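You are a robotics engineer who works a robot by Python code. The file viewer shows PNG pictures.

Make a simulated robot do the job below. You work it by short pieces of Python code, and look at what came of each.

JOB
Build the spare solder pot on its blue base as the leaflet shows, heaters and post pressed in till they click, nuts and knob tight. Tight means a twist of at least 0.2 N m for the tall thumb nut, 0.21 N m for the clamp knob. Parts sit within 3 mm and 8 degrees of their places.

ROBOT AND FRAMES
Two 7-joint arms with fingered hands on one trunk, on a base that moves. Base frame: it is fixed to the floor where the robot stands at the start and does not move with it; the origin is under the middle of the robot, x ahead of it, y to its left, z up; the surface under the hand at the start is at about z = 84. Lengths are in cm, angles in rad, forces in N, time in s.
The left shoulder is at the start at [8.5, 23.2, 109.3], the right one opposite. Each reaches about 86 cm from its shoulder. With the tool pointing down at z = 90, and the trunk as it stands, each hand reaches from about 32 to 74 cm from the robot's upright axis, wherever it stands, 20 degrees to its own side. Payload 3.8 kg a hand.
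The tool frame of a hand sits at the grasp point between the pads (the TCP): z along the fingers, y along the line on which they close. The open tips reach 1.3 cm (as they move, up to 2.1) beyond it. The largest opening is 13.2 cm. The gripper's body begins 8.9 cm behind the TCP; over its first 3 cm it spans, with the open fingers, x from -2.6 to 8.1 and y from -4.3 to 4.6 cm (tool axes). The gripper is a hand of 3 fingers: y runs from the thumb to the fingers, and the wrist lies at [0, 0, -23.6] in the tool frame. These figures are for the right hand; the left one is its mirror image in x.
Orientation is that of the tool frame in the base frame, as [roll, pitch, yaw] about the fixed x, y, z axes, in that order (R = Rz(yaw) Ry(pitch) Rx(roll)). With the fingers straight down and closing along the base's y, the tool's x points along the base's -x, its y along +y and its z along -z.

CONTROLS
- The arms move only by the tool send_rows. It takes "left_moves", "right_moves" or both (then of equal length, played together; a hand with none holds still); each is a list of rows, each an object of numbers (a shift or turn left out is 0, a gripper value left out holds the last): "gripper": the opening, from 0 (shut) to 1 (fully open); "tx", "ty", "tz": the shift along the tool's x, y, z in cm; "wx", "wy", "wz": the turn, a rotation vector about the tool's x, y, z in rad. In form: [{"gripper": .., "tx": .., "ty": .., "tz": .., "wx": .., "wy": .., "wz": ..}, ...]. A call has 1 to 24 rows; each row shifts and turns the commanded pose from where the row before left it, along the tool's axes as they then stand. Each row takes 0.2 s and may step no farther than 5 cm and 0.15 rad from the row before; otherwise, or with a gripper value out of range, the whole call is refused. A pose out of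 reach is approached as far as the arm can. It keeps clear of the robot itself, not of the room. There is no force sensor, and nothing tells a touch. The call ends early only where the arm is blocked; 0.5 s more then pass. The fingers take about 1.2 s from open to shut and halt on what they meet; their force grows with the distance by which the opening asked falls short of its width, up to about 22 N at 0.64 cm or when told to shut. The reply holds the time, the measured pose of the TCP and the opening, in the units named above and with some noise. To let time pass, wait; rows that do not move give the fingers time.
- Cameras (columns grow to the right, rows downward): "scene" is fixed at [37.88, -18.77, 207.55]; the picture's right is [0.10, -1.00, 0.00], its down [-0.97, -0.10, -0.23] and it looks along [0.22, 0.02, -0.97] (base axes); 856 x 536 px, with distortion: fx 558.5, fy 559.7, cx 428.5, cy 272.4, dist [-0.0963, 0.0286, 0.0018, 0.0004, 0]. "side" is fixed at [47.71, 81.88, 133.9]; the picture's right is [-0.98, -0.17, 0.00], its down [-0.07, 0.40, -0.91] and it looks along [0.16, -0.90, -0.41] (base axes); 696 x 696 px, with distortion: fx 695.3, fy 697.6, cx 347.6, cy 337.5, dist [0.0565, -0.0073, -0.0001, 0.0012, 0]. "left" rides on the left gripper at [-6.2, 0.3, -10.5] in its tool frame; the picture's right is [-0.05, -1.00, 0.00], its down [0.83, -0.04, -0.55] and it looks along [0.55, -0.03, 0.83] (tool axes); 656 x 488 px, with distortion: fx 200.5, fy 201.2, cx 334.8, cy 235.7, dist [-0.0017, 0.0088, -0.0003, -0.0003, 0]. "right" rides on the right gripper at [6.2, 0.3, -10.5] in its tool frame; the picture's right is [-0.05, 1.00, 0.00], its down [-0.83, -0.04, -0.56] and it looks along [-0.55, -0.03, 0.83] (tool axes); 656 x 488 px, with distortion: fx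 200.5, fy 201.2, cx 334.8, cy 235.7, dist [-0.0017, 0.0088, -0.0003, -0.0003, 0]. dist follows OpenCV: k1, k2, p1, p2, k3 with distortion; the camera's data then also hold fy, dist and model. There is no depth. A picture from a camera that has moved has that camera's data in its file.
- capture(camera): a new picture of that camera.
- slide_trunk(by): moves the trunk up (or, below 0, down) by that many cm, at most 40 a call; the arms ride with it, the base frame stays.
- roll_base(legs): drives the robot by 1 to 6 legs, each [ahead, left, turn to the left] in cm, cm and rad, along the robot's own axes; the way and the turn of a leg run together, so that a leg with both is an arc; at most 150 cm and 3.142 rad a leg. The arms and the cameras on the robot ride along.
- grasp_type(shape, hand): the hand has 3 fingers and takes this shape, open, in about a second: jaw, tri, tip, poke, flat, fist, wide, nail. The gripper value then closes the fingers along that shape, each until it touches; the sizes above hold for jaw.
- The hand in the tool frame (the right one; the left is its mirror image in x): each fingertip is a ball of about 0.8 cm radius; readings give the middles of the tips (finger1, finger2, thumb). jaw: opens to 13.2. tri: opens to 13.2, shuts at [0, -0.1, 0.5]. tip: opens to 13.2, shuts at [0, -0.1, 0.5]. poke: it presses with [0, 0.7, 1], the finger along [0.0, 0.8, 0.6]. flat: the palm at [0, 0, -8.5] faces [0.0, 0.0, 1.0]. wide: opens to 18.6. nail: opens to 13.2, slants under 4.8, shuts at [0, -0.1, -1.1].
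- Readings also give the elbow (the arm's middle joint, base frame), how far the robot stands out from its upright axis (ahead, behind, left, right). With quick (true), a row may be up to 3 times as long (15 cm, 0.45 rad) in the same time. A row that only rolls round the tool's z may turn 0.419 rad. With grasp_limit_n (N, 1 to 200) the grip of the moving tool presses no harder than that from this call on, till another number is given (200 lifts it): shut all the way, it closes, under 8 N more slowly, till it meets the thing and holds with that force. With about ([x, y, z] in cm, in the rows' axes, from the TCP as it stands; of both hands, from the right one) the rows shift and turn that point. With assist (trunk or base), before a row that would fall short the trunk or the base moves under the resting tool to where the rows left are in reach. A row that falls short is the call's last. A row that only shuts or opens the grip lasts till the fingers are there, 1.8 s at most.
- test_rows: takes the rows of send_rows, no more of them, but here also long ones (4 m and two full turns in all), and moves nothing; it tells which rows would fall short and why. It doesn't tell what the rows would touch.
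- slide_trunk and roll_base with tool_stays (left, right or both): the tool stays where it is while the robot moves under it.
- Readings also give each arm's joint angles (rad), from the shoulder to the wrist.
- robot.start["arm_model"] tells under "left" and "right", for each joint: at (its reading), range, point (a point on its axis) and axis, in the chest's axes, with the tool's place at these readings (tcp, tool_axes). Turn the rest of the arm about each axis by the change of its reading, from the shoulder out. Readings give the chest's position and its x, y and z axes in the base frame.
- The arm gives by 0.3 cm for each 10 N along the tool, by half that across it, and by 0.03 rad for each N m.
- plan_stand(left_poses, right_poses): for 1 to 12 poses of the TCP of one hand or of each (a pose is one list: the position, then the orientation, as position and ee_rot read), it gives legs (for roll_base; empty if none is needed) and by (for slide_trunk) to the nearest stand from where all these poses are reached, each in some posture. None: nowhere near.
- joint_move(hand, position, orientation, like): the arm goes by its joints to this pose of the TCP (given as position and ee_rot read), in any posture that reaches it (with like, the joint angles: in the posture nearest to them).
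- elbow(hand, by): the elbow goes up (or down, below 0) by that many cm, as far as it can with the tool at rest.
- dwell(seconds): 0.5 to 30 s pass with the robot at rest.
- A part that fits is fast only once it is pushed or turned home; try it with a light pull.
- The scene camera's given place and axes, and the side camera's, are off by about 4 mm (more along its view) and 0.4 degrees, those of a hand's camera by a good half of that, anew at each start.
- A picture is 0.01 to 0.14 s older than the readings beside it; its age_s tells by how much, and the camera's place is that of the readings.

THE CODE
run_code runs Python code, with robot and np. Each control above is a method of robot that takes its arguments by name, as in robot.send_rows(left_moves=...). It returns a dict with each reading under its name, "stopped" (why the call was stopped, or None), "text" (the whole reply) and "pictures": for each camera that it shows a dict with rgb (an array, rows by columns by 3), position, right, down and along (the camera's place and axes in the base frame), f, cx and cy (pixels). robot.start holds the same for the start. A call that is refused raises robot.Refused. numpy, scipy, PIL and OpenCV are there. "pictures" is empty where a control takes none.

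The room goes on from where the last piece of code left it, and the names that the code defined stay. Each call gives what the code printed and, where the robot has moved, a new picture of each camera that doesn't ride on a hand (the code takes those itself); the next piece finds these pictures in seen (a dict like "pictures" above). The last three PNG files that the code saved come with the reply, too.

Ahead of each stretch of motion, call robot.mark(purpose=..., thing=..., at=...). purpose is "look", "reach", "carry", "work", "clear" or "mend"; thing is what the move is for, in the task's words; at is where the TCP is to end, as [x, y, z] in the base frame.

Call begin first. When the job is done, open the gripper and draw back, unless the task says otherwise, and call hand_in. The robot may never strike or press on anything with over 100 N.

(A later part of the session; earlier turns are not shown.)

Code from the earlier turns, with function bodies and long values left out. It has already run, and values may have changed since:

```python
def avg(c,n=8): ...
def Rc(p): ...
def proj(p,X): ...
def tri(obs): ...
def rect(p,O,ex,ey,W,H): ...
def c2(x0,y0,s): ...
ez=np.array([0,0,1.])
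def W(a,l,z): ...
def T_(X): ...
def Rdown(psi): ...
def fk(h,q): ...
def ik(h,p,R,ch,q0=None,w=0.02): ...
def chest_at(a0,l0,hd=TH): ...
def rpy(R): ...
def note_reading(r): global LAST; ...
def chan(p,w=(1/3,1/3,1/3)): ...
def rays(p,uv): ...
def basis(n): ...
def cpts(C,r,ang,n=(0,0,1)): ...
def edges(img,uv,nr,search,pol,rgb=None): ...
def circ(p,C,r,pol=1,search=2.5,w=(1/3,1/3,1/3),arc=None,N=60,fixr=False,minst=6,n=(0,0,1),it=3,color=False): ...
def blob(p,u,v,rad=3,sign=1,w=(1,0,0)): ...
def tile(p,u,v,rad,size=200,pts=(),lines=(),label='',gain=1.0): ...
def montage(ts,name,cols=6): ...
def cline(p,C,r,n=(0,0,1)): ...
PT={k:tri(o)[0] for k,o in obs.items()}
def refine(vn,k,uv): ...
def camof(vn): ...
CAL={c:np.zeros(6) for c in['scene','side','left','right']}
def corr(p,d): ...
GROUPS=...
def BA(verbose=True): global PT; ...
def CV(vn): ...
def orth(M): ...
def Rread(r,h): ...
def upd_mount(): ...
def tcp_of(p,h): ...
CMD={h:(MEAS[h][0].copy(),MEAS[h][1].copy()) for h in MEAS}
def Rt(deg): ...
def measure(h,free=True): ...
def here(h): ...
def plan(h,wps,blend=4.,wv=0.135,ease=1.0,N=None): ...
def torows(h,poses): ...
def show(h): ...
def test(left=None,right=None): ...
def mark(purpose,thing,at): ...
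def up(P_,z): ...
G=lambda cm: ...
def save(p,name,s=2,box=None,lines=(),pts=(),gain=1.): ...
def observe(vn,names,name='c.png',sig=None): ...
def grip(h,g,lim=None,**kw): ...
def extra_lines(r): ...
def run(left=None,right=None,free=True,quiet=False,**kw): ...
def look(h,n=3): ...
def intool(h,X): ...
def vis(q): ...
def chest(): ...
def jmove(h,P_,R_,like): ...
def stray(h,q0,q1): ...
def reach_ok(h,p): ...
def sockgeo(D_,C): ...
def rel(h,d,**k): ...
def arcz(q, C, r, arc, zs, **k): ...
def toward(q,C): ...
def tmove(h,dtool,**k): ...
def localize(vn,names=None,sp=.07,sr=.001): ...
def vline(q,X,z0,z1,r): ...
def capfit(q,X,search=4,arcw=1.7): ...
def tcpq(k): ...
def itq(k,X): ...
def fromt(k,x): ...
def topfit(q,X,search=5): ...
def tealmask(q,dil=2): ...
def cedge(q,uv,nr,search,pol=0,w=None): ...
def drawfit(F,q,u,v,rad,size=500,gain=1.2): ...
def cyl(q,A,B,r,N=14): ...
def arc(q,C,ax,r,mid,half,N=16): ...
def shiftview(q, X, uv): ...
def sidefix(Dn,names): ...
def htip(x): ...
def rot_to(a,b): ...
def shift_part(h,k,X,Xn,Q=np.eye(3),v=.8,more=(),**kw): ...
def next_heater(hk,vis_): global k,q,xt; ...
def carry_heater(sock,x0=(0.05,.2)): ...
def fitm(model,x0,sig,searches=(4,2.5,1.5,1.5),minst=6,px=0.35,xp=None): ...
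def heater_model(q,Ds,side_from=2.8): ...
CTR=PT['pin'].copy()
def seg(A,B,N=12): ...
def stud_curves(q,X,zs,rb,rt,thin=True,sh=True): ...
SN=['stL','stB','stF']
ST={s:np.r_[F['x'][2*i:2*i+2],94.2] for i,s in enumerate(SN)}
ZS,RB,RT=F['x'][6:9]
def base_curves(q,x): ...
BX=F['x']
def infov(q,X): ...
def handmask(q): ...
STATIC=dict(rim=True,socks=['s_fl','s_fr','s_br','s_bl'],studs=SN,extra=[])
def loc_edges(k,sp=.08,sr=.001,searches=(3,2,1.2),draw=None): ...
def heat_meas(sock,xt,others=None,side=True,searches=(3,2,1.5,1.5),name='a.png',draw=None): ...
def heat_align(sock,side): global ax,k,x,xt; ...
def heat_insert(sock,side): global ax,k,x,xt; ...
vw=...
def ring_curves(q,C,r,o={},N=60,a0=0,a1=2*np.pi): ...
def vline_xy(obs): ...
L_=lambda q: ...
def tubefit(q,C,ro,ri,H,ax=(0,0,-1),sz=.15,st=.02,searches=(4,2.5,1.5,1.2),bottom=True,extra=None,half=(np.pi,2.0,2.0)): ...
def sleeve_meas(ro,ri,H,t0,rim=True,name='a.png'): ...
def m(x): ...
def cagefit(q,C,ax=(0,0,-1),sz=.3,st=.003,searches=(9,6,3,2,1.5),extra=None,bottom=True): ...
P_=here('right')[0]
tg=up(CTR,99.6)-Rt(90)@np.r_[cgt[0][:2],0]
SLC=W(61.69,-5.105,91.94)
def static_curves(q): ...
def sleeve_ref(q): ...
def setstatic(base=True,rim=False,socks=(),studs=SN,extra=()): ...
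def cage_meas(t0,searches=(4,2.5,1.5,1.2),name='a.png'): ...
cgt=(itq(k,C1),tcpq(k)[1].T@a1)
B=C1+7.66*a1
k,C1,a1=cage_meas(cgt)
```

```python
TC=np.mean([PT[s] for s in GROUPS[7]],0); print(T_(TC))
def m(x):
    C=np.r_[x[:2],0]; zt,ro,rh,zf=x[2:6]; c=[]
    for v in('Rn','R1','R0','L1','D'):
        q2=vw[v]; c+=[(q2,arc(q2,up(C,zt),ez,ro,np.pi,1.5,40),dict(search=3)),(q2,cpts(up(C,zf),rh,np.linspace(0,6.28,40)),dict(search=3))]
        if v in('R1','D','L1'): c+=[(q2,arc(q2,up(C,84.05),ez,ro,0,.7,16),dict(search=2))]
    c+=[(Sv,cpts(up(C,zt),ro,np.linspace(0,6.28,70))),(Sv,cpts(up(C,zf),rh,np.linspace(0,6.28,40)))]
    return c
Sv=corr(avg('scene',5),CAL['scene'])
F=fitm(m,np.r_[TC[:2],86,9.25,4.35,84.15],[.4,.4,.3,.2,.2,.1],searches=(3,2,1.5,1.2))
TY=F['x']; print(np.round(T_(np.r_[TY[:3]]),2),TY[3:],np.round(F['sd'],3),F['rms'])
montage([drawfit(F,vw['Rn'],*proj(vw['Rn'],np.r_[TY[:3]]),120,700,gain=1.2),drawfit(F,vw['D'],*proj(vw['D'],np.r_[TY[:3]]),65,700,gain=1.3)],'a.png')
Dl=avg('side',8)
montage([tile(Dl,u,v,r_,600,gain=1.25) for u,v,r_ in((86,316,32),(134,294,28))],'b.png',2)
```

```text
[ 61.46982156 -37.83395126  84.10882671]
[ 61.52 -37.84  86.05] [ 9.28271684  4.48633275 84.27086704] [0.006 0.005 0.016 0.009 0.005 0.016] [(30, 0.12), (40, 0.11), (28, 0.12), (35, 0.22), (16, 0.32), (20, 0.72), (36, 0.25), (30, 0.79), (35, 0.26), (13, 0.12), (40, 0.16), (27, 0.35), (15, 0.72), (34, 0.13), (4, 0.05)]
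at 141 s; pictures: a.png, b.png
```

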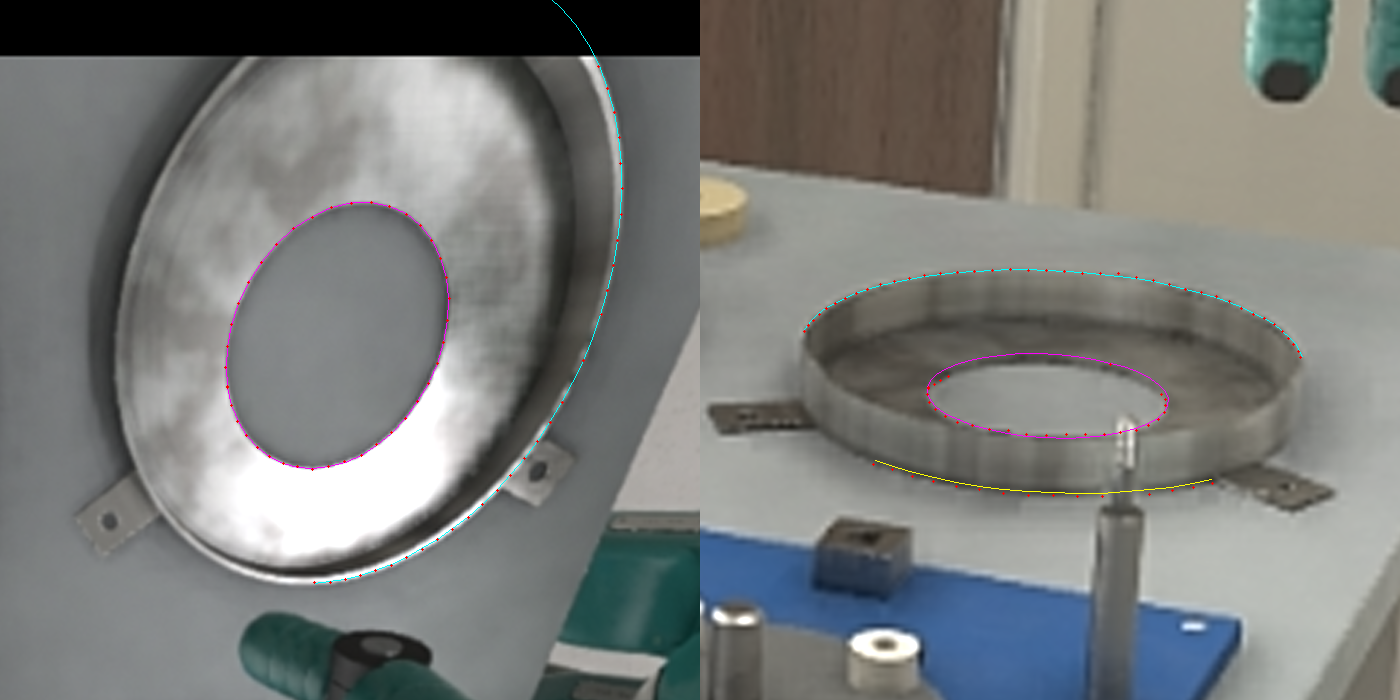

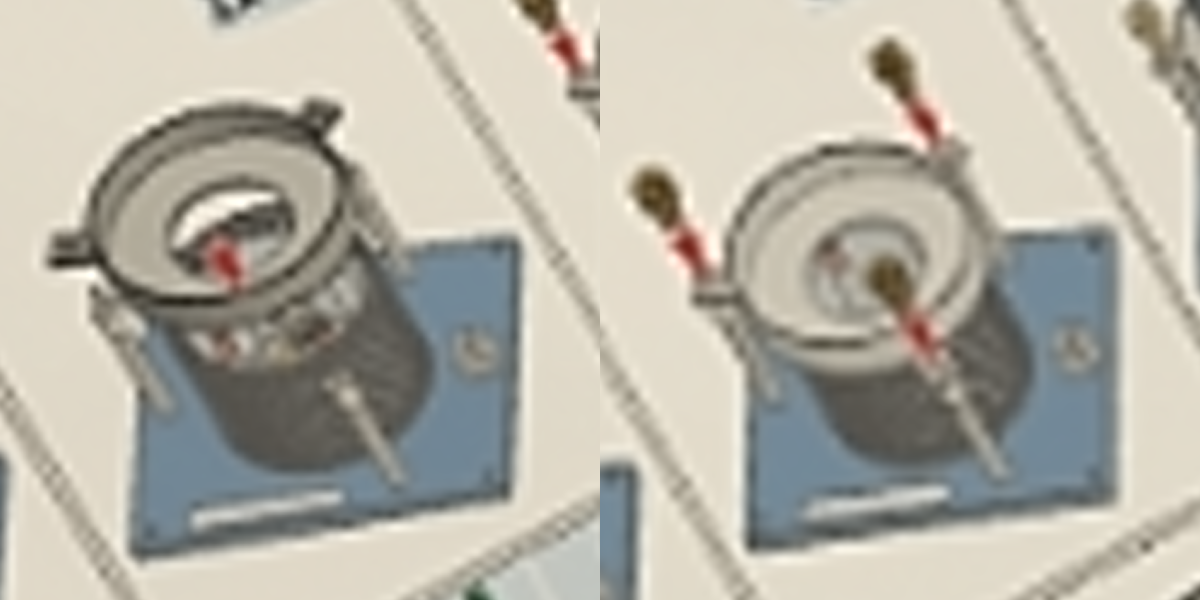

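```python
TYC=np.r_[TY[:3]]
angs=[np.degrees(np.arctan2(*T_(PT[s]-TYC)[1::-1])) for s in GROUPS[7]]; print(angs)
TYAW=np.mean([angs[0],angs[1]+120,angs[2]-120]); print(TYAW)
rt=plan('right',[dict(d=(0,0,7),v=3,b=3),dict(p=up(TYC,98),R=Rt(TYAW),v=4.3,b=3),dict(p=up(TYC,85.5),b=0),dict(p=up(TYC,99)),dict(p=up(CTR,99),R=Rt(90)),dict(p=up(CTR,94.5))])
if reach_ok('right',rt):
    mark('clear','mesh cage',here('right')[0]+[0,0,7])
    grip('right',17.8/18.6)
    mark('reach','drip tray (right hand) and first spacer (left hand)',up(TYC,92))
    pr=plan('right',[dict(d=(0,0,6.5),v=2.5,b=2),dict(p=up(TYC,97),R=Rt(TYAW),v=4.3,g=13.9/18.6,b=3),dict(p=up(TYC,91),v=2)])
    pl_=plan('left',[dict(p=up(PT['sp3'],88.6),R=Rt(45),v=1.5,g=G(3.0))])
    run(pl_,pr); print(LAST['right_fingertips'])
    k,q=look('left'); fs=circ(q,PT['sp3'],.91,w=(1,0,0),search=5); print(k,T_(fs['C']),fs['r'],itq(k,fs['C']), 'hole',circ(q,fs['C'],.36,pol=-1,w=(1,0,0))['r'])
    save(q,'a.png',2.5,(170,100,500,340),lines=[cline(q,fs['C'],.91)])
```

```text
[np.float64(32.86801451869278), np.float64(-87.09649706266534), np.float64(153.07593564143815)]
32.94915103248854
right gap 17.73 tips [[1.24, 9.7, -0.87], [-1.2, 9.71, -0.9], [-0.05, -9.75, -1.21]]
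left T [59.   16.34 88.75] yaw 45.2 lean [0.0006 0.0003] meas-cmd [ 0.34 -0.06  0.13] gap 3.03 q [2.43, 1.19, -1.85, 2.18, -1.27, 1.21, 0.34]
right T [ 61.46 -37.82  90.83] yaw 33.0 lean [ 0.0024 -0.0033] meas-cmd [0.02 0.18 0.03] gap 13.6 q [1.95, 2.22, -1.43, 2.41, -1.29, 1.44, 1.86]
[[1.3, 7.71, 0.3], [-1.19, 7.71, 0.3], [0.01, -7.79, 0.19]]
L73 [58.83419004 16.29811672 85.89394919] 0.9150087890122448 [0.14528823 0.08521013 2.85233659] hole 0.3369385689553096
at 145 s; pictures: scene, side, a.png
```

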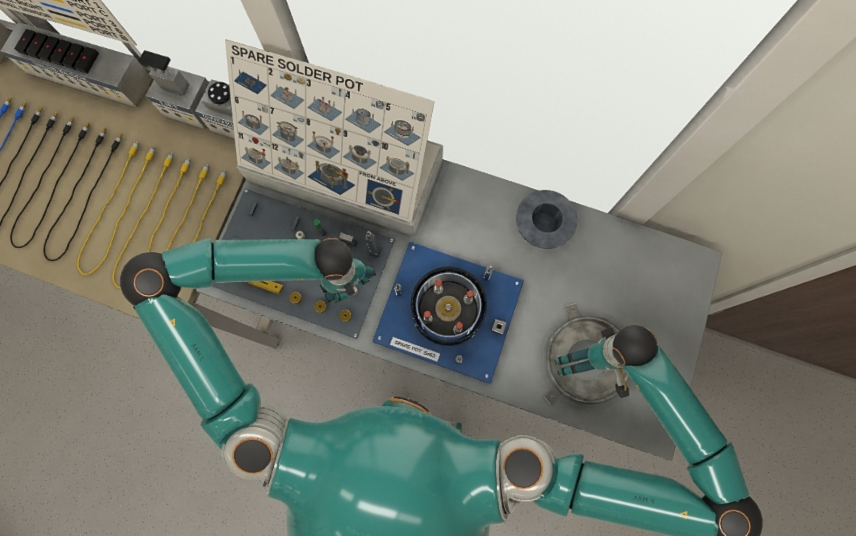

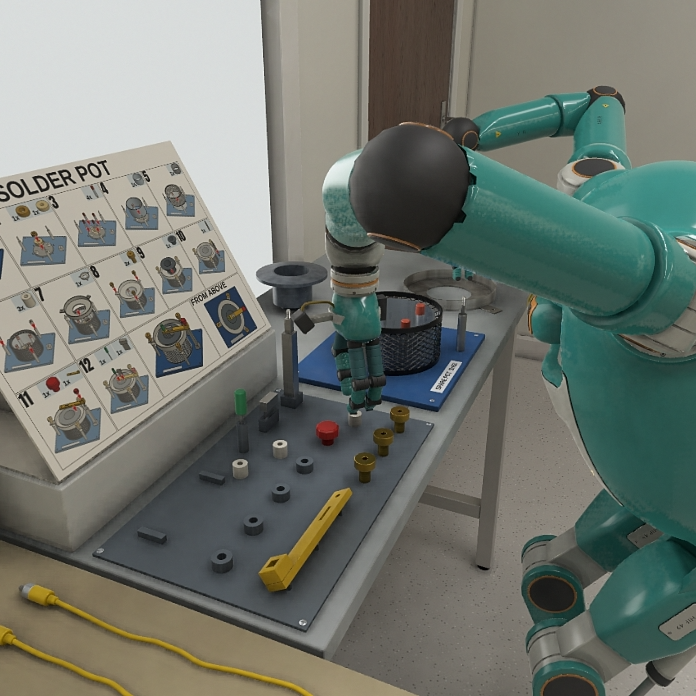

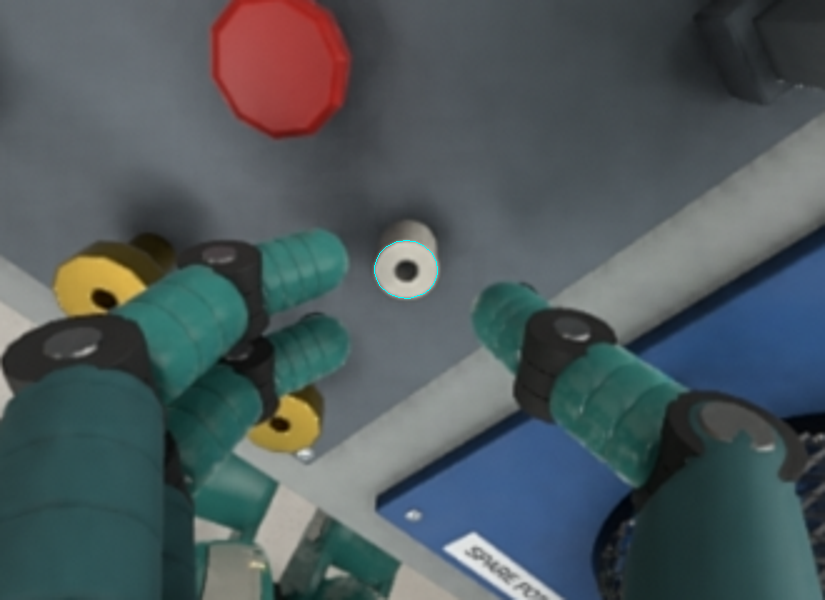

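```python
SPT=np.array([.07,.2,-.08])
def pick_round(k,C,r,yaw,T,thing,lim=12,w=(1,0,0),h='left',v=1.2):
    tgt=C-Rt(yaw)@T; mark('reach',thing,tgt)
    run(**{h:plan(h,[dict(d=tgt-tcpq(k)[0],R=Rt(yaw),v=v)],ease=.5)},free=False)
    k,q=look(h); f=circ(q,up(fromt(k,T),C[2]),r,w=w,search=4)
    if f is None or f['rms']>.3 or abs(f['r']-r)>.08 or np.linalg.norm((itq(k,f['C'])-T)[:2])>.3:
        print('CHECK',f and (f['r'],f['rms'],itq(k,f['C']))); save(q,'a.png'); return None
    t=itq(k,f['C']); print(k,np.round(t,2),round(f['r'],3)); t[2]-=(f['r']/r-1)*10.3
    grip(h,0,lim=lim); return t
def spacer_model(q,Ds=None,H=1.6,r=.915):
    def m(x):
        Tp=x[:3]; ax=np.r_[x[3:5],-1]; ax/=np.linalg.norm(ax)
        c=[(q,arc(q,Tp,ax,r,0,3.1,50),dict(w=(1,0,0),minst=8,nomask=False)),(q,arc(q,Tp,ax,.34,0,3.1,24),dict(w=(1,0,0),minst=8,search=2)),(q,arc(q,Tp+H*ax,ax,r,0,1.2,16),dict(search=3))]
        c+=[(q,l,dict(search=2)) for l in cyl(q,Tp+.2*ax,Tp+(H-.1)*ax,r,6)]
        return c
    return m
def stud_ref(s):
    def fn(q): return [(q,l,dict(search=2.5,wt=1.5)) for l in cyl(q,up(ST[s],ZS+.7),up(ST[s],93.7),RT,8)]+[(q,arc(q,up(ST[s],ZS-.03),ez,RB,0,1.4,14),dict(search=2.5,wt=1.5))]
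    return fn
CGC=W(61.72,-5.12,92.72)
def cage_ref(q): return [(q,arc(q,CGC-[0,0,.05],ez,8.02,np.pi,1.5,50),dict(search=2.5))]
def spacer_meas(s,xt,name='a.png',searches=(3,2,1.5,1.2),draw=None):
    k,q=look('left',5); q=loc_edges(k,draw=draw)
    ax=tcpq(k)[1]@xt[1]; F=fitm(spacer_model(q),np.r_[fromt(k,xt[0]),ax[:2]/-ax[2]],[.3,.3,.08,.06,.06],searches=searches)
    x=F['x']; ax=np.r_[x[3:5],-1]; ax/=np.linalg.norm(ax); B=x[:3]+1.6*ax
    print(k,'top',np.round(T_(x[:3]),2),'bottom-stud',np.round(T_(B-ST[s]),3),'tilt',np.round(T_(ax)[:2],3),'in tool',np.round(itq(k,x[:3]),2),'tcp-cmd',np.round(T_(tcpq(k)[0]-CMD['left'][0]),2),F['rms'])
    F['cur']+=stud_ref(s)(q); F['dat']+=[(np.zeros((0,2)),0,np.zeros(0,bool))]*3
    drawfit(F,q,*proj(q,x[:3]-[0,0,2]),48,450).save(name)
    return k,B,ax,(itq(k,x[:3]),tcpq(k)[1].T@ax)
def carry_to(tg,yaw,thing,zc,h='left',lift=1.0,v=4.3):
    P_=here(h)[0]; mark('carry',thing,tg)
    return run(**{h:plan(h,[dict(d=(0,0,lift),v=1,b=0),dict(p=up(P_,zc),v=3.2,b=3),dict(p=up(tg,zc),R=Rt(yaw),v=v,b=1.5),dict(p=tg,v=1.5)])})
t=pick_round(k,fs['C'],.915,45,SPT,'white spacer, step 6')
if t is not None:
    xt=(np.array([0.03,.25,t[2]]),np.array([0,0,1.]))
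    carry_to(up(ST['stL'],96.7)-Rt(90)@np.r_[xt[0][:2],0],90,'spacer onto the left stud',98.5); print(LAST['left_fingertips'])
    setstatic(True,False,[],SN,[stud_ref('stL'),cage_ref])
    k,B,ax,xt=spacer_meas('stL',xt,draw='b.png')
```

```text
left T [58.99 16.2  85.68] yaw 45.2 lean [-0.0014  0.0008] meas-cmd [ 0.31 -0.06  0.  ] gap 3.03 q [2.37, 1.16, -1.87, 2.18, -1.35, 1.16, 0.37]
L74 [ 0.02  0.13 -0.21] 0.909
left gap 0.72 tips [[-1.17, 0.94, 0.52], [1.17, 1.03, 0.55], [-0.08, -1.29, 0.4]]
left T [61.8   6.33 96.72] yaw 90.0 lean [ 0.0008 -0.0026] meas-cmd [ 0.2  -0.14  0.15] gap 0.67 q [2.64, 0.9, -1.81, 1.93, -1.0, 1.26, 1.13]
[[-1.21, 0.89, 0.64], [1.17, 1.03, 0.55], [-0.08, -1.29, 0.4]]
loc L75 [-0.01 -0.03  0.13] [0.0005 0.0004 0.0002] sd [0.017 0.018 0.012] n 109 med 0.19
L75 top [61.66  6.22 96.75] bottom-stud [ 0.049 -0.158  0.957] tilt [ 0.055 -0.001] in tool [ 0.07  0.14 -0.17] tcp-cmd [ 0.19 -0.17  0.02] [(17, 0.14), (24, 0.07), (7, 0.08), (0, 0), (1, 0.21)]
at 151 s; pictures: scene, side, b.png, a.png
```

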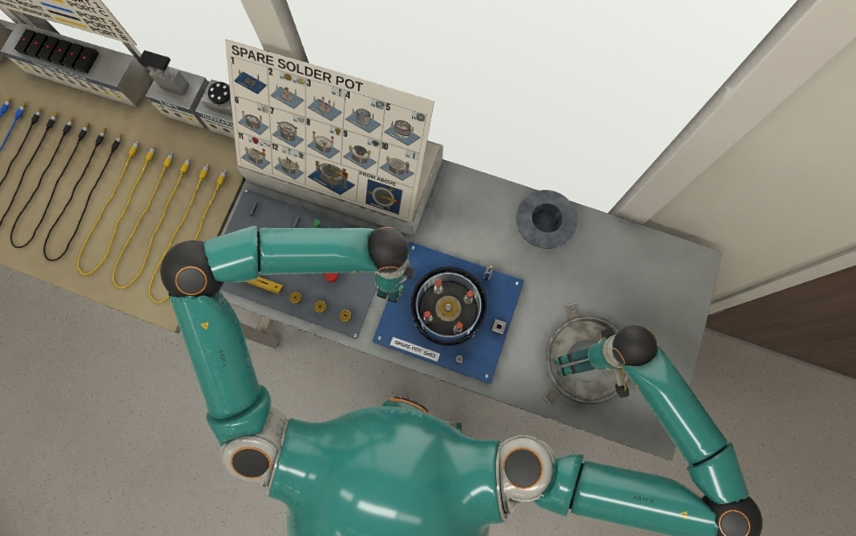

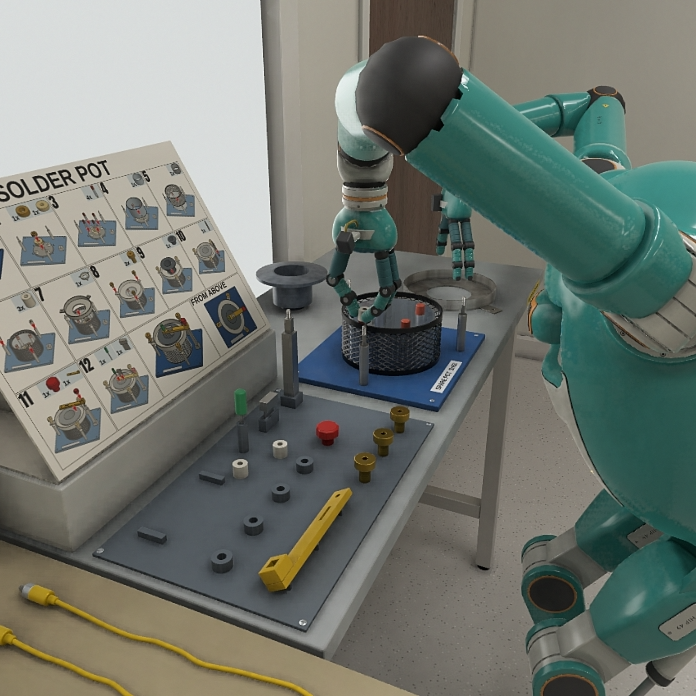

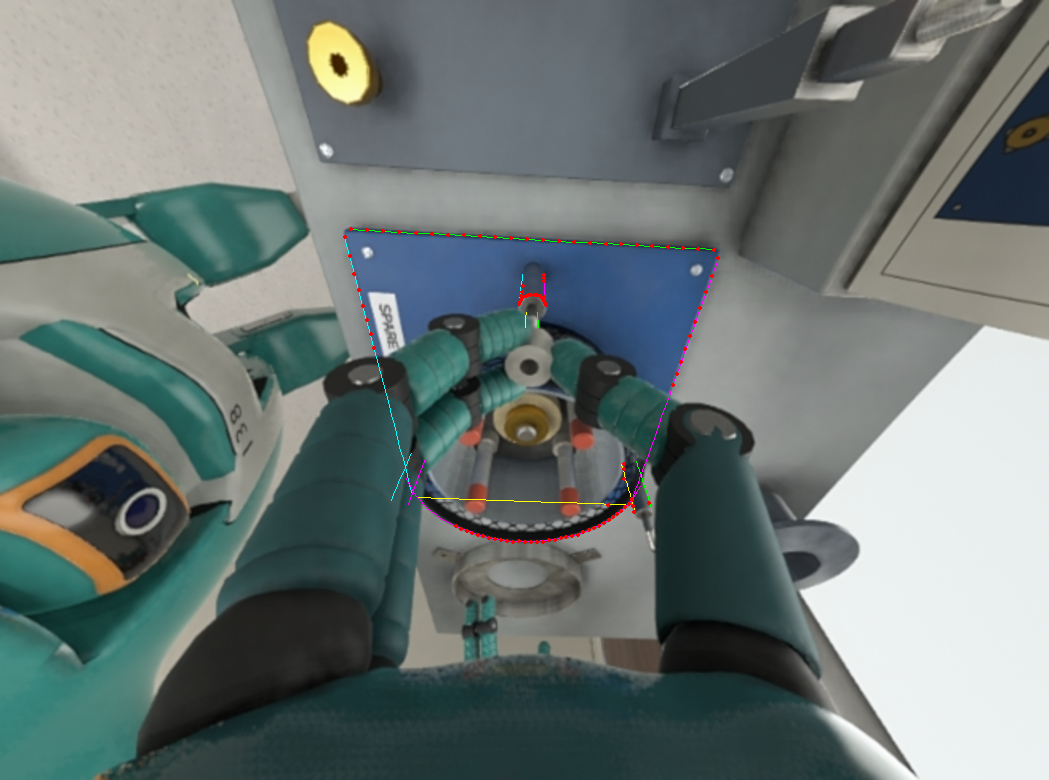

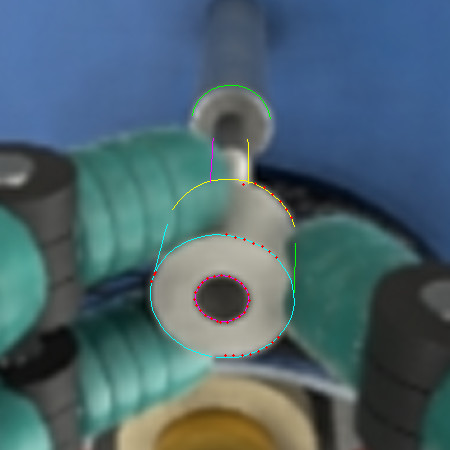

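```python
def spacer_align(s):
    global k,B,ax,xt
    mark('carry','spacer onto its stud',up(ST[s],92.8))
    run(shift_part('left',k,B,ST[s]+[0,0,.2],rot_to(ax,-ez)),free=False,quiet=True)
    k,B,ax,xt=spacer_meas(s,xt)
spacer_align('stL')
Dn=corr(avg('side',5),CAL['side'])
tile(Dn,*proj(Dn,ST['stL']),22,450,lines=[proj(Dn,l) for l in cyl(Dn,B-1.6*ax,B,.915)+cyl(Dn,up(ST['stL'],91.3),ST['stL'],.29)]+[cline(Dn,B,.915)],gain=1.3).save('b.png')
```

```text
loc L76 [0.05 0.06 0.18] [0.0003 0.0003 0.0008] sd [0.018 0.019 0.012] n 95 med 0.2
L76 top [61.76  6.52 95.97] bottom-stud [0.083 0.118 0.166] tilt [ 0.015 -0.015] in tool [ 0.06  0.14 -0.19] tcp-cmd [ 0.25 -0.05 -0.04] [(15, 0.07), (24, 0.08), (6, 0.04), (0, 0), (0, 0)]
at 152 s; pictures: scene, side, a.png, b.png
```

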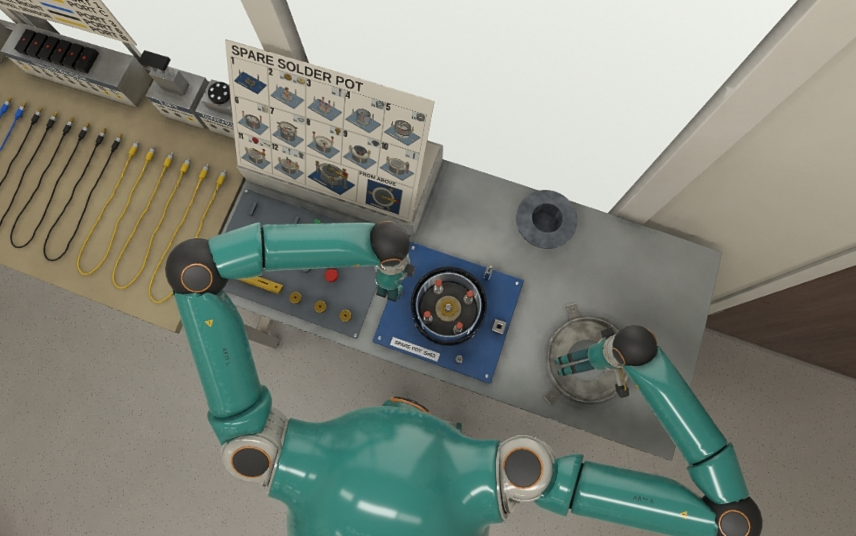

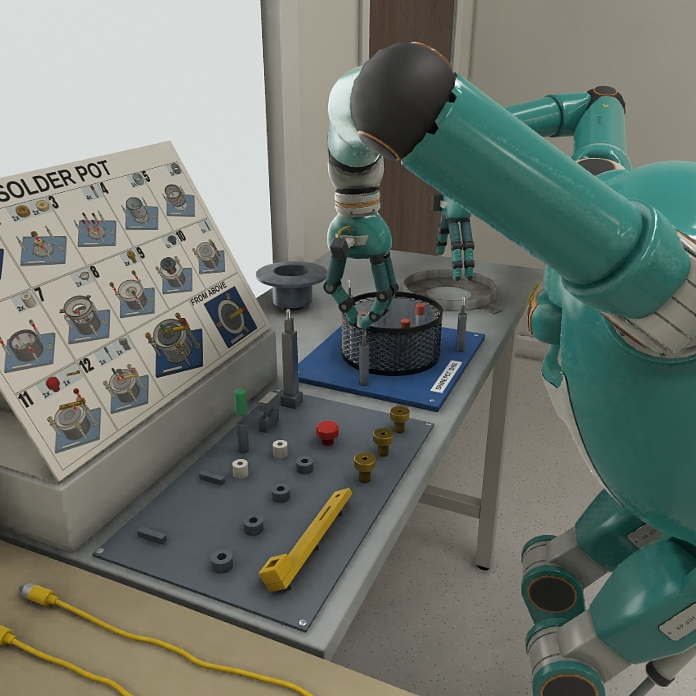

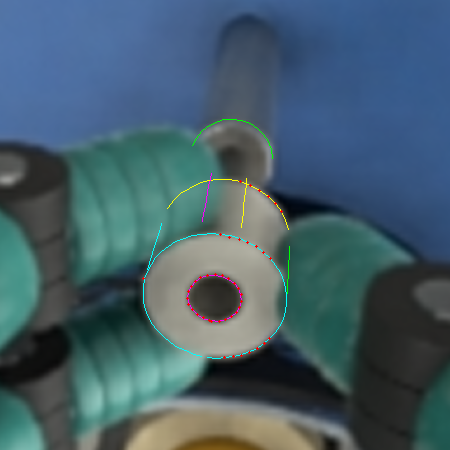

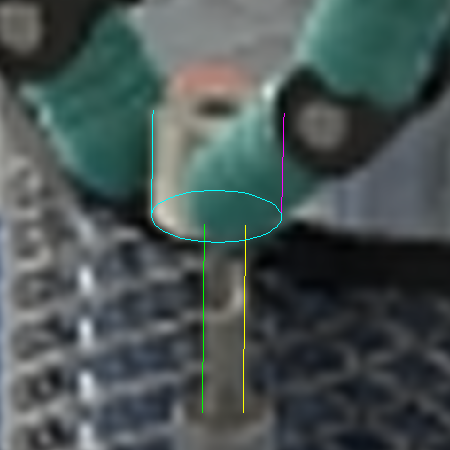

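```python
def spacer_down(s):
    global k,B,ax,xt
    z0=xt[0][2]
    run(shift_part('left',k,B,ST[s]+[0,0,.08],rot_to(ax,-ez),v=.15,more=[dict(d=(0,0,-.6),v=.25)]),free=False,quiet=True)
    k,B,ax,xt=spacer_meas(s,xt); e=B-ST[s]; load=(tcpq(k)[0]-CMD['left'][0])[2]
    if e[2]>-.3 or load>.2 or np.linalg.norm(e[:2])>.13 or np.linalg.norm(ax[:2])>.08: print('NOT ON'); return False
    run(shift_part('left',k,B,up(ST[s],ZS-.1),v=.7),free=False,quiet=True)
    k,B,ax,xt=spacer_meas(s,xt,name='b.png'); return True
spacer_down('stL')
```

```text
loc L77 [-0.01  0.03  0.13] [0.0004 0.0007 0.0006] sd [0.019 0.02  0.012] n 86 med 0.16
L77 top [61.7   6.3  95.34] bottom-stud [-0.015 -0.065 -0.465] tilt [-0.009  0.004] in tool [ 0.06  0.14 -0.19] tcp-cmd [ 0.26 -0.12  0.01] [(14, 0.08), (24, 0.06), (7, 0.05), (0, 0), (0, 0)]
loc L78 [-0. -0. -0.] [ 0.002  -0.0022 -0.0006] sd [0.012 0.018 0.012] n 88 med 0.26
L78 top [61.71  6.31 92.98] bottom-stud [ 0.073 -0.048 -2.819] tilt [0.039 0.008] in tool [ 0.08  0.21 -0.23] tcp-cmd [ 0.32 -0.15  0.15] [(12, 0.15), (18, 0.69), (6, 0.06), (0, 0), (0, 0)]
at 154 s; pictures: scene, side, a.png, b.png
```

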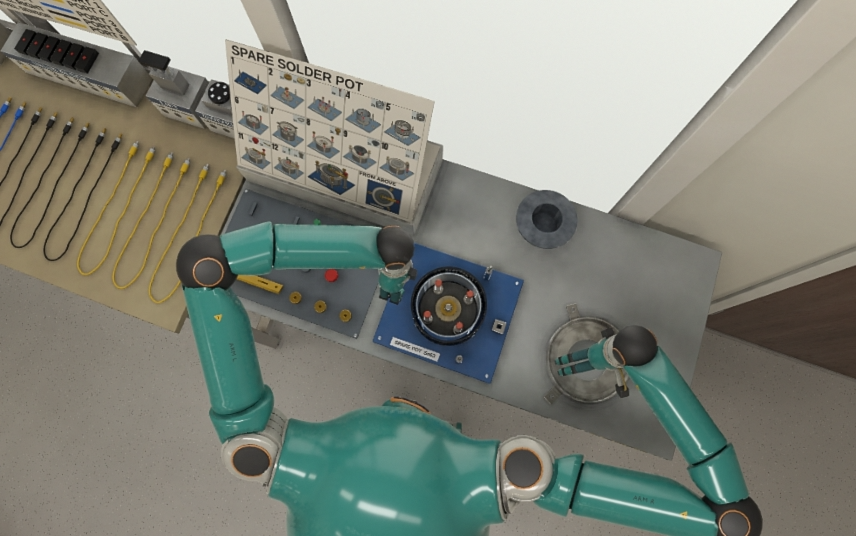

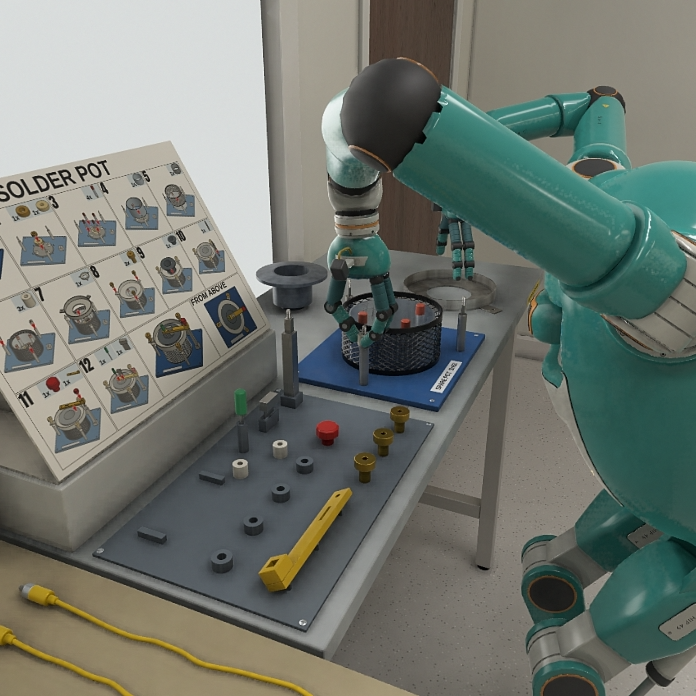

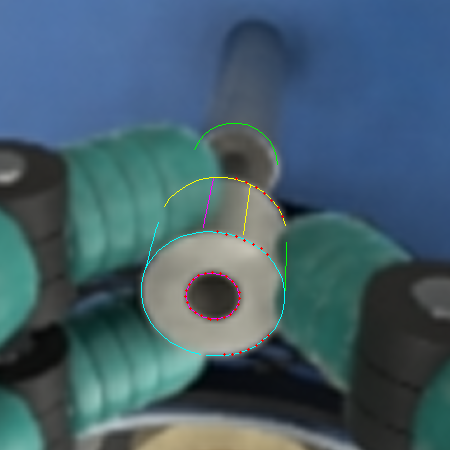

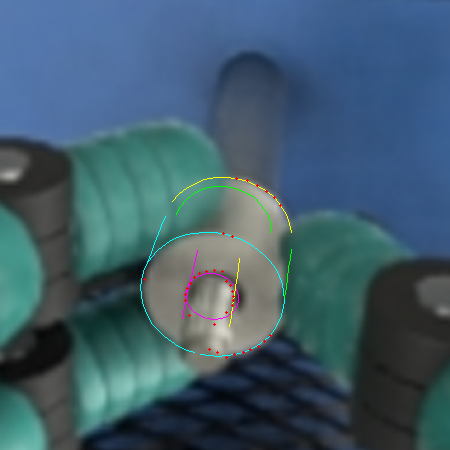

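```python
def next_spacer(sp,yaw,s,yaw2,zc):
    global k,B,ax,xt
    mark('clear','spacer',here('left')[0]+[0,0,6]); grip('left',G(3.0))
    tg=up(PT[sp],88.6)-Rt(yaw)@np.r_[SPT[:2],0]; mark('reach','next spacer',tg)
    P_=here('left')[0]
    if not run(plan('left',[dict(p=up(P_,zc),v=2.8,b=2.5),dict(p=up(tg,zc),R=Rt(yaw),v=4.3,b=2.5),dict(p=tg,v=2.6)])): return
    k,q=look('left'); fs=circ(q,PT[sp],.915,w=(1,0,0),search=5); print(k,np.round(T_(fs['C']),2),round(fs['r'],3),fs['rms'])
    if np.linalg.norm(fs['C']-PT[sp])>.45 or fs['rms']>.3: save(q,'a.png'); return
    t=pick_round(k,fs['C'],.915,yaw,SPT,'white spacer, step 6')
    if t is None: return
    xt=(np.array([0.06,.15,t[2]]),np.array([0,-.045,1.]))
    carry_to(up(ST[s],96.5)-Rt(yaw2)@np.r_[xt[0][:2],0],yaw2,'spacer onto its stud',zc); print(LAST['left_fingertips'])
    setstatic(True,False,[],SN,[stud_ref(s),cage_ref])
    k,B,ax,xt=spacer_meas(s,xt,draw='b.png')
next_spacer('sp1',-30,'stB',-30,101)
```

```text
left gap 3.07 tips [[-1.19, 2.26, 0.49], [1.23, 2.23, 0.45], [0.03, -2.39, 0.46]]
left T [66.65 32.56 88.52] yaw -29.9 lean [-0.001  -0.0028] meas-cmd [ 0.19 -0.04  0.07] gap 3.1 q [2.15, 1.38, -1.66, 1.75, -1.32, 1.39, -1.55]
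L79 [66.54 32.57 85.89] 0.905 0.07236092156998988
left T [66.69 32.35 86.01] yaw -29.8 lean [-0.0041  0.0057] meas-cmd [ 0.38 -0.06  0.26] gap 3.1 q [2.1, 1.36, -1.67, 1.77, -1.36, 1.34, -1.52]
L80 [0.2  0.2  0.12] 0.919
left gap 0.94 tips [[-1.19, 1.03, 0.45], [1.22, 1.24, 0.48], [-0.05, -1.23, 0.34]]
left T [ 71.78 -11.07  96.44] yaw -29.8 lean [-0.0042  0.0071] meas-cmd [ 0.29 -0.09  0.01] gap 0.86 q [2.47, 0.26, -1.53, 1.08, -1.11, 1.54, -1.02]
[[-1.19, 1.03, 0.45], [1.22, 1.24, 0.48], [-0.05, -1.23, 0.34]]
loc L81 [-0.01 -0.03  0.  ] [-0.0013  0.0007  0.0007] sd [0.02  0.023 0.016] n 82 med 0.34
L81 top [ 71.78 -10.77  96.4 ] bottom-stud [ 0.018 -0.011  0.609] tilt [-0.039 -0.071] in tool [0.16 0.26 0.03] tcp-cmd [ 0.3  -0.09 -0.  ] [(12, 0.04), (24, 0.07), (5, 0.08), (0, 0), (0, 0)]
at 168 s; pictures: scene, side, b.png, a.png
```

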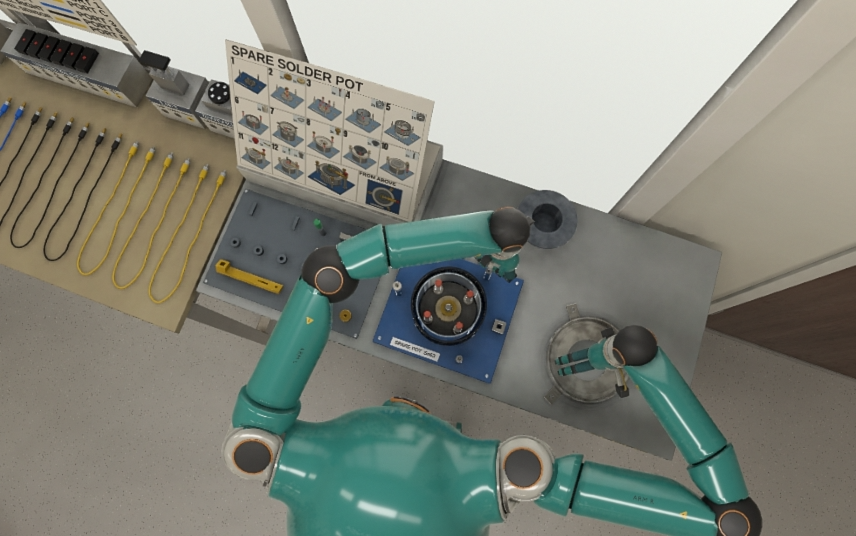

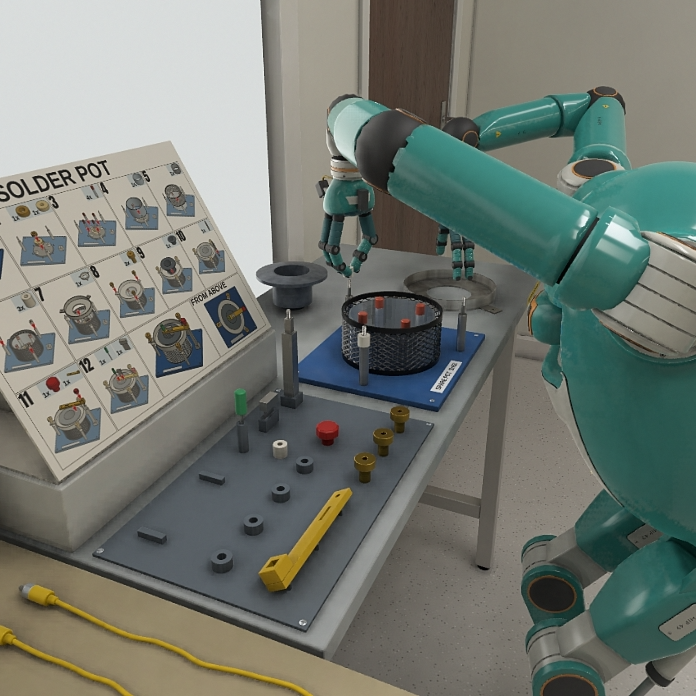

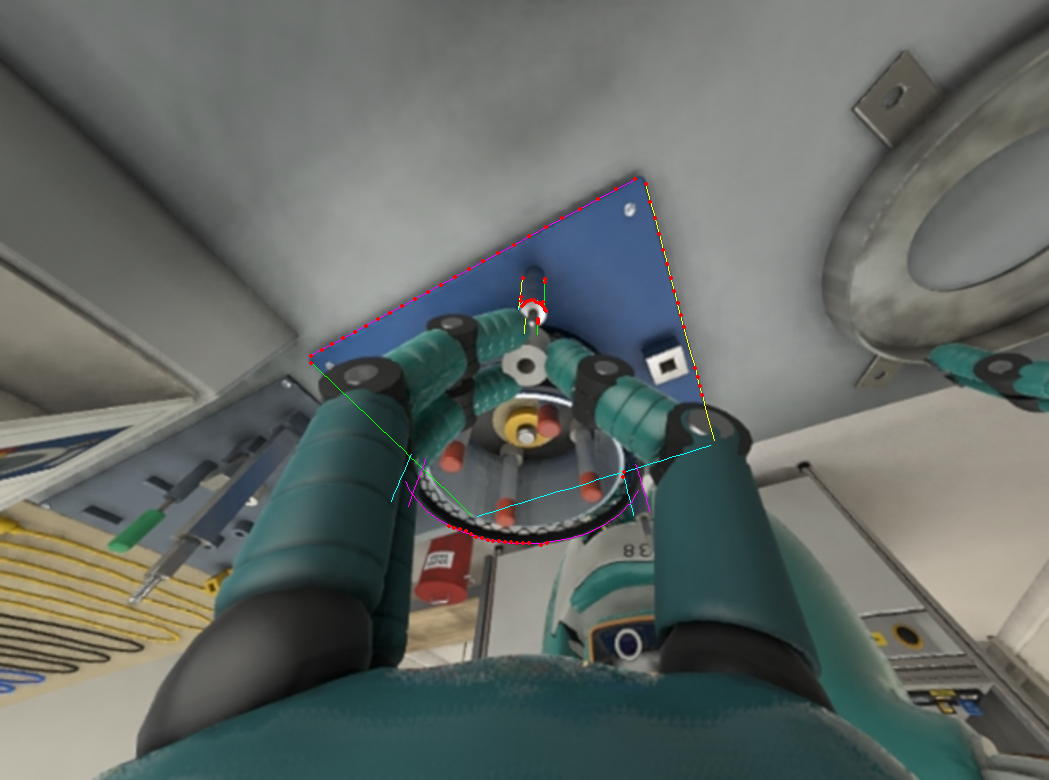

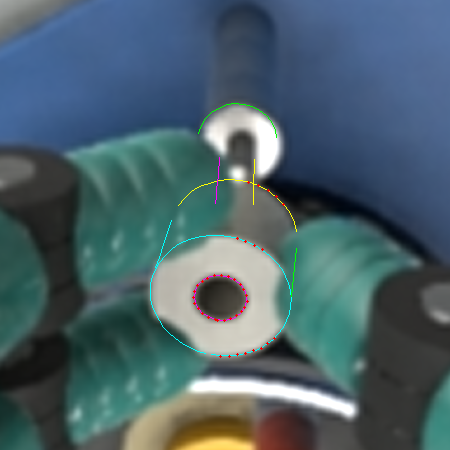

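```python
def stud_local(q,s,zs=None,full=True):
    def m(x):
        X=np.r_[x,0]; c=[(q,arc(q,up(X,ZS-.03),ez,RB,0,2.0 if full else 1.2,24),dict(search=2.5,wt=1.5))]
        return c+[(q,l,dict(search=2,minst=4)) for l in cyl(q,up(X,86),up(X,ZS-.3),RB,10)]
    F=fitm(m,ST[s][:2],[.15,.15],searches=(2.5,1.5,1.2)); print('  stud local',np.round(T_(np.r_[F['x']-ST[s][:2],0])[:2],3),F['rms']); return np.r_[F['x'],94.2],F
STL={}
def spacer_meas(s,xt,name='a.png',searches=(3,2,1.5,1.2),draw=None,local=True):
    k,q=look('left',5); q=loc_edges(k,draw=draw)
    ax=tcpq(k)[1]@xt[1]; F=fitm(spacer_model(q),np.r_[fromt(k,xt[0]),ax[:2]/-ax[2]],[.3,.3,.08,.04,.04],searches=searches)
    x=F['x']; ax=np.r_[x[3:5],-1]; ax/=np.linalg.norm(ax); B=x[:3]+1.6*ax
    if local:
        X,F2=stud_local(q,s,full=B[2]>94.5); F['cur']+=F2['cur']; F['dat']+=F2['dat']; B=B-(X-ST[s])*[1,1,0]; dX=(X-ST[s])*[1,1,0]
    print(k,'top',np.round(T_(x[:3]),2),'bottom-stud',np.round(T_(B-ST[s]),3),'tilt',np.round(T_(ax)[:2],3),'in tool',np.round(itq(k,x[:3]),2),'tcp-cmd',np.round(T_(tcpq(k)[0]-CMD['left'][0]),2),F['rms'])
    drawfit(F,q,*proj(q,x[:3]-[0,0,2]),48,450).save(name)
    return k,B,ax,(itq(k,x[:3]),tcpq(k)[1].T@ax)
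setstatic(True,False,[],['stB'],[cage_ref])
k,B,ax,xt=spacer_meas('stB',xt)
Dn=corr(avg('side',5),CAL['side']); kr,qr=look('right',4)
montage([tile(q_,*proj(q_,ST['stB']),r_,450,lines=[proj(q_,l) for l in cyl(q_,B-1.6*ax,B,.915)+cyl(q_,up(ST['stB'],91.3),ST['stB'],.29)]+[cline(q_,B,.915)],gain=1.3) for q_,r_ in((Dn,20),(qr,26))],'b.png')
```

```text
loc L82 [0.01 0.03 0.  ] [0.0001 0.     0.0008] sd [0.025 0.028 0.016] n 64 med 0.21
  stud local [-0.109 -0.002] [(18, 0.13), (7, 0.72), (7, 0.24)]
L82 top [ 71.76 -10.77  96.45] bottom-stud [ 0.108 -0.014  0.654] tilt [-0.038 -0.072] in tool [0.15 0.26 0.01] tcp-cmd [ 0.27 -0.09  0.03] [(12, 0.06), (24, 0.06), (4, 0.02), (0, 0), (0, 0)]
at 168 s; pictures: a.png, b.png
```

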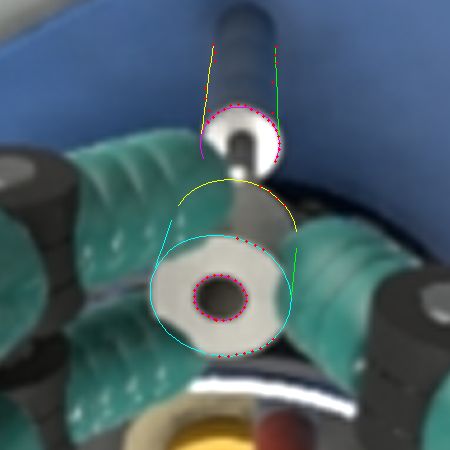

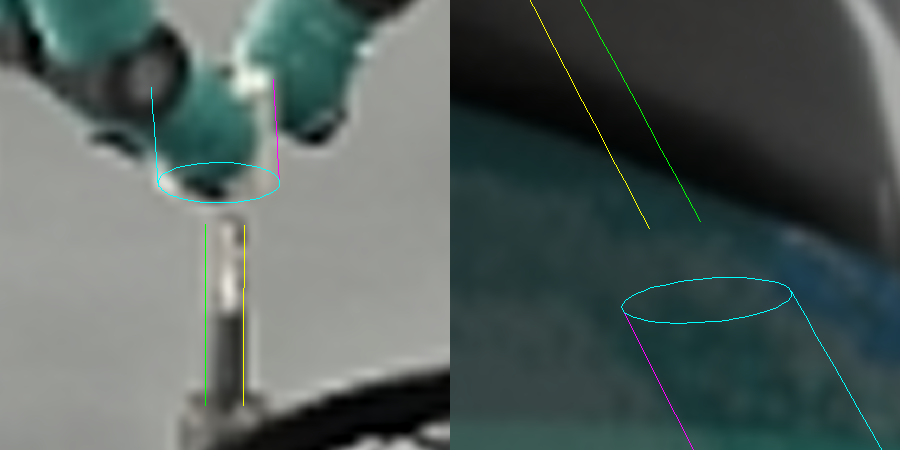

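```python
def spacer_align(s):
    global k,B,ax,xt
    mark('carry','spacer onto its stud',up(ST[s],92.8))
    run(shift_part('left',k,B,ST[s]+[0,0,.36],rot_to(ax,-ez)),free=False,quiet=True)
    k,B,ax,xt=spacer_meas(s,xt)
def spacer_down(s):
    global k,B,ax,xt
    run(shift_part('left',k,B,ST[s]+[0,0,.22],rot_to(ax,-ez),v=.15,more=[dict(d=(0,0,-.7),v=.25)]),free=False,quiet=True)
    k,B,ax,xt=spacer_meas(s,xt); e=B-ST[s]; load=(tcpq(k)[0]-CMD['left'][0])[2]
    if e[2]>-.3 or load>.2 or np.linalg.norm(e[:2])>.13 or np.linalg.norm(ax[:2])>.08: print('NOT ON'); return False
    run(shift_part('left',k,B,up(ST[s],ZS-.05),v=.7),free=False,quiet=True)
    k,B,ax,xt=spacer_meas(s,xt,name='b.png',local=False); return True
spacer_align('stB')
if np.linalg.norm((B-ST['stB'])[:2])<.16: spacer_down('stB')
```

```text
loc L84 [-0.03  0.1   0.04] [-0.0001  0.0004  0.0002] sd [0.024 0.028 0.016] n 68 med 0.26
  stud local [-0.117  0.032] [(20, 0.13), (9, 0.16), (7, 0.25)]
L84 top [ 71.63 -10.87  96.27] bottom-stud [0.055 0.005 0.466] tilt [0.002 0.021] in tool [0.14 0.25 0.01] tcp-cmd [ 0.32 -0.06  0.14] [(13, 0.11), (24, 0.04), (6, 0.16), (0, 0), (0, 0)]
loc L85 [0.06 0.05 0.02] [0.0003 0.0001 0.001 ] sd [0.023 0.027 0.014] n 66 med 0.21
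  stud local [-0.072  0.018] [(20, 0.21), (5, 0.05), (7, 0.44)]
L85 top [ 71.55 -10.85  95.29] bottom-stud [-0.075  0.041 -0.51 ] tilt [0.    0.024] in tool [0.14 0.21 0.01] tcp-cmd [ 0.3  -0.04  0.11] [(12, 0.07), (24, 0.04), (6, 0.06), (0, 0), (0, 0)]
loc L86 [0.03 0.06 0.12] [ 0.0001 -0.0001  0.0012] sd [0.023 0.025 0.014] n 60 med 0.24
L86 top [ 71.54 -10.88  92.77] bottom-stud [-0.117  0.04  -3.027] tilt [0.026 0.03 ] in tool [0.19 0.19 0.06] tcp-cmd [ 0.26 -0.04  0.06] [(15, 0.08), (20, 0.73), (6, 0.05), (0, 0), (0, 0)]
at 171 s; pictures: scene, side, a.png, b.png
```

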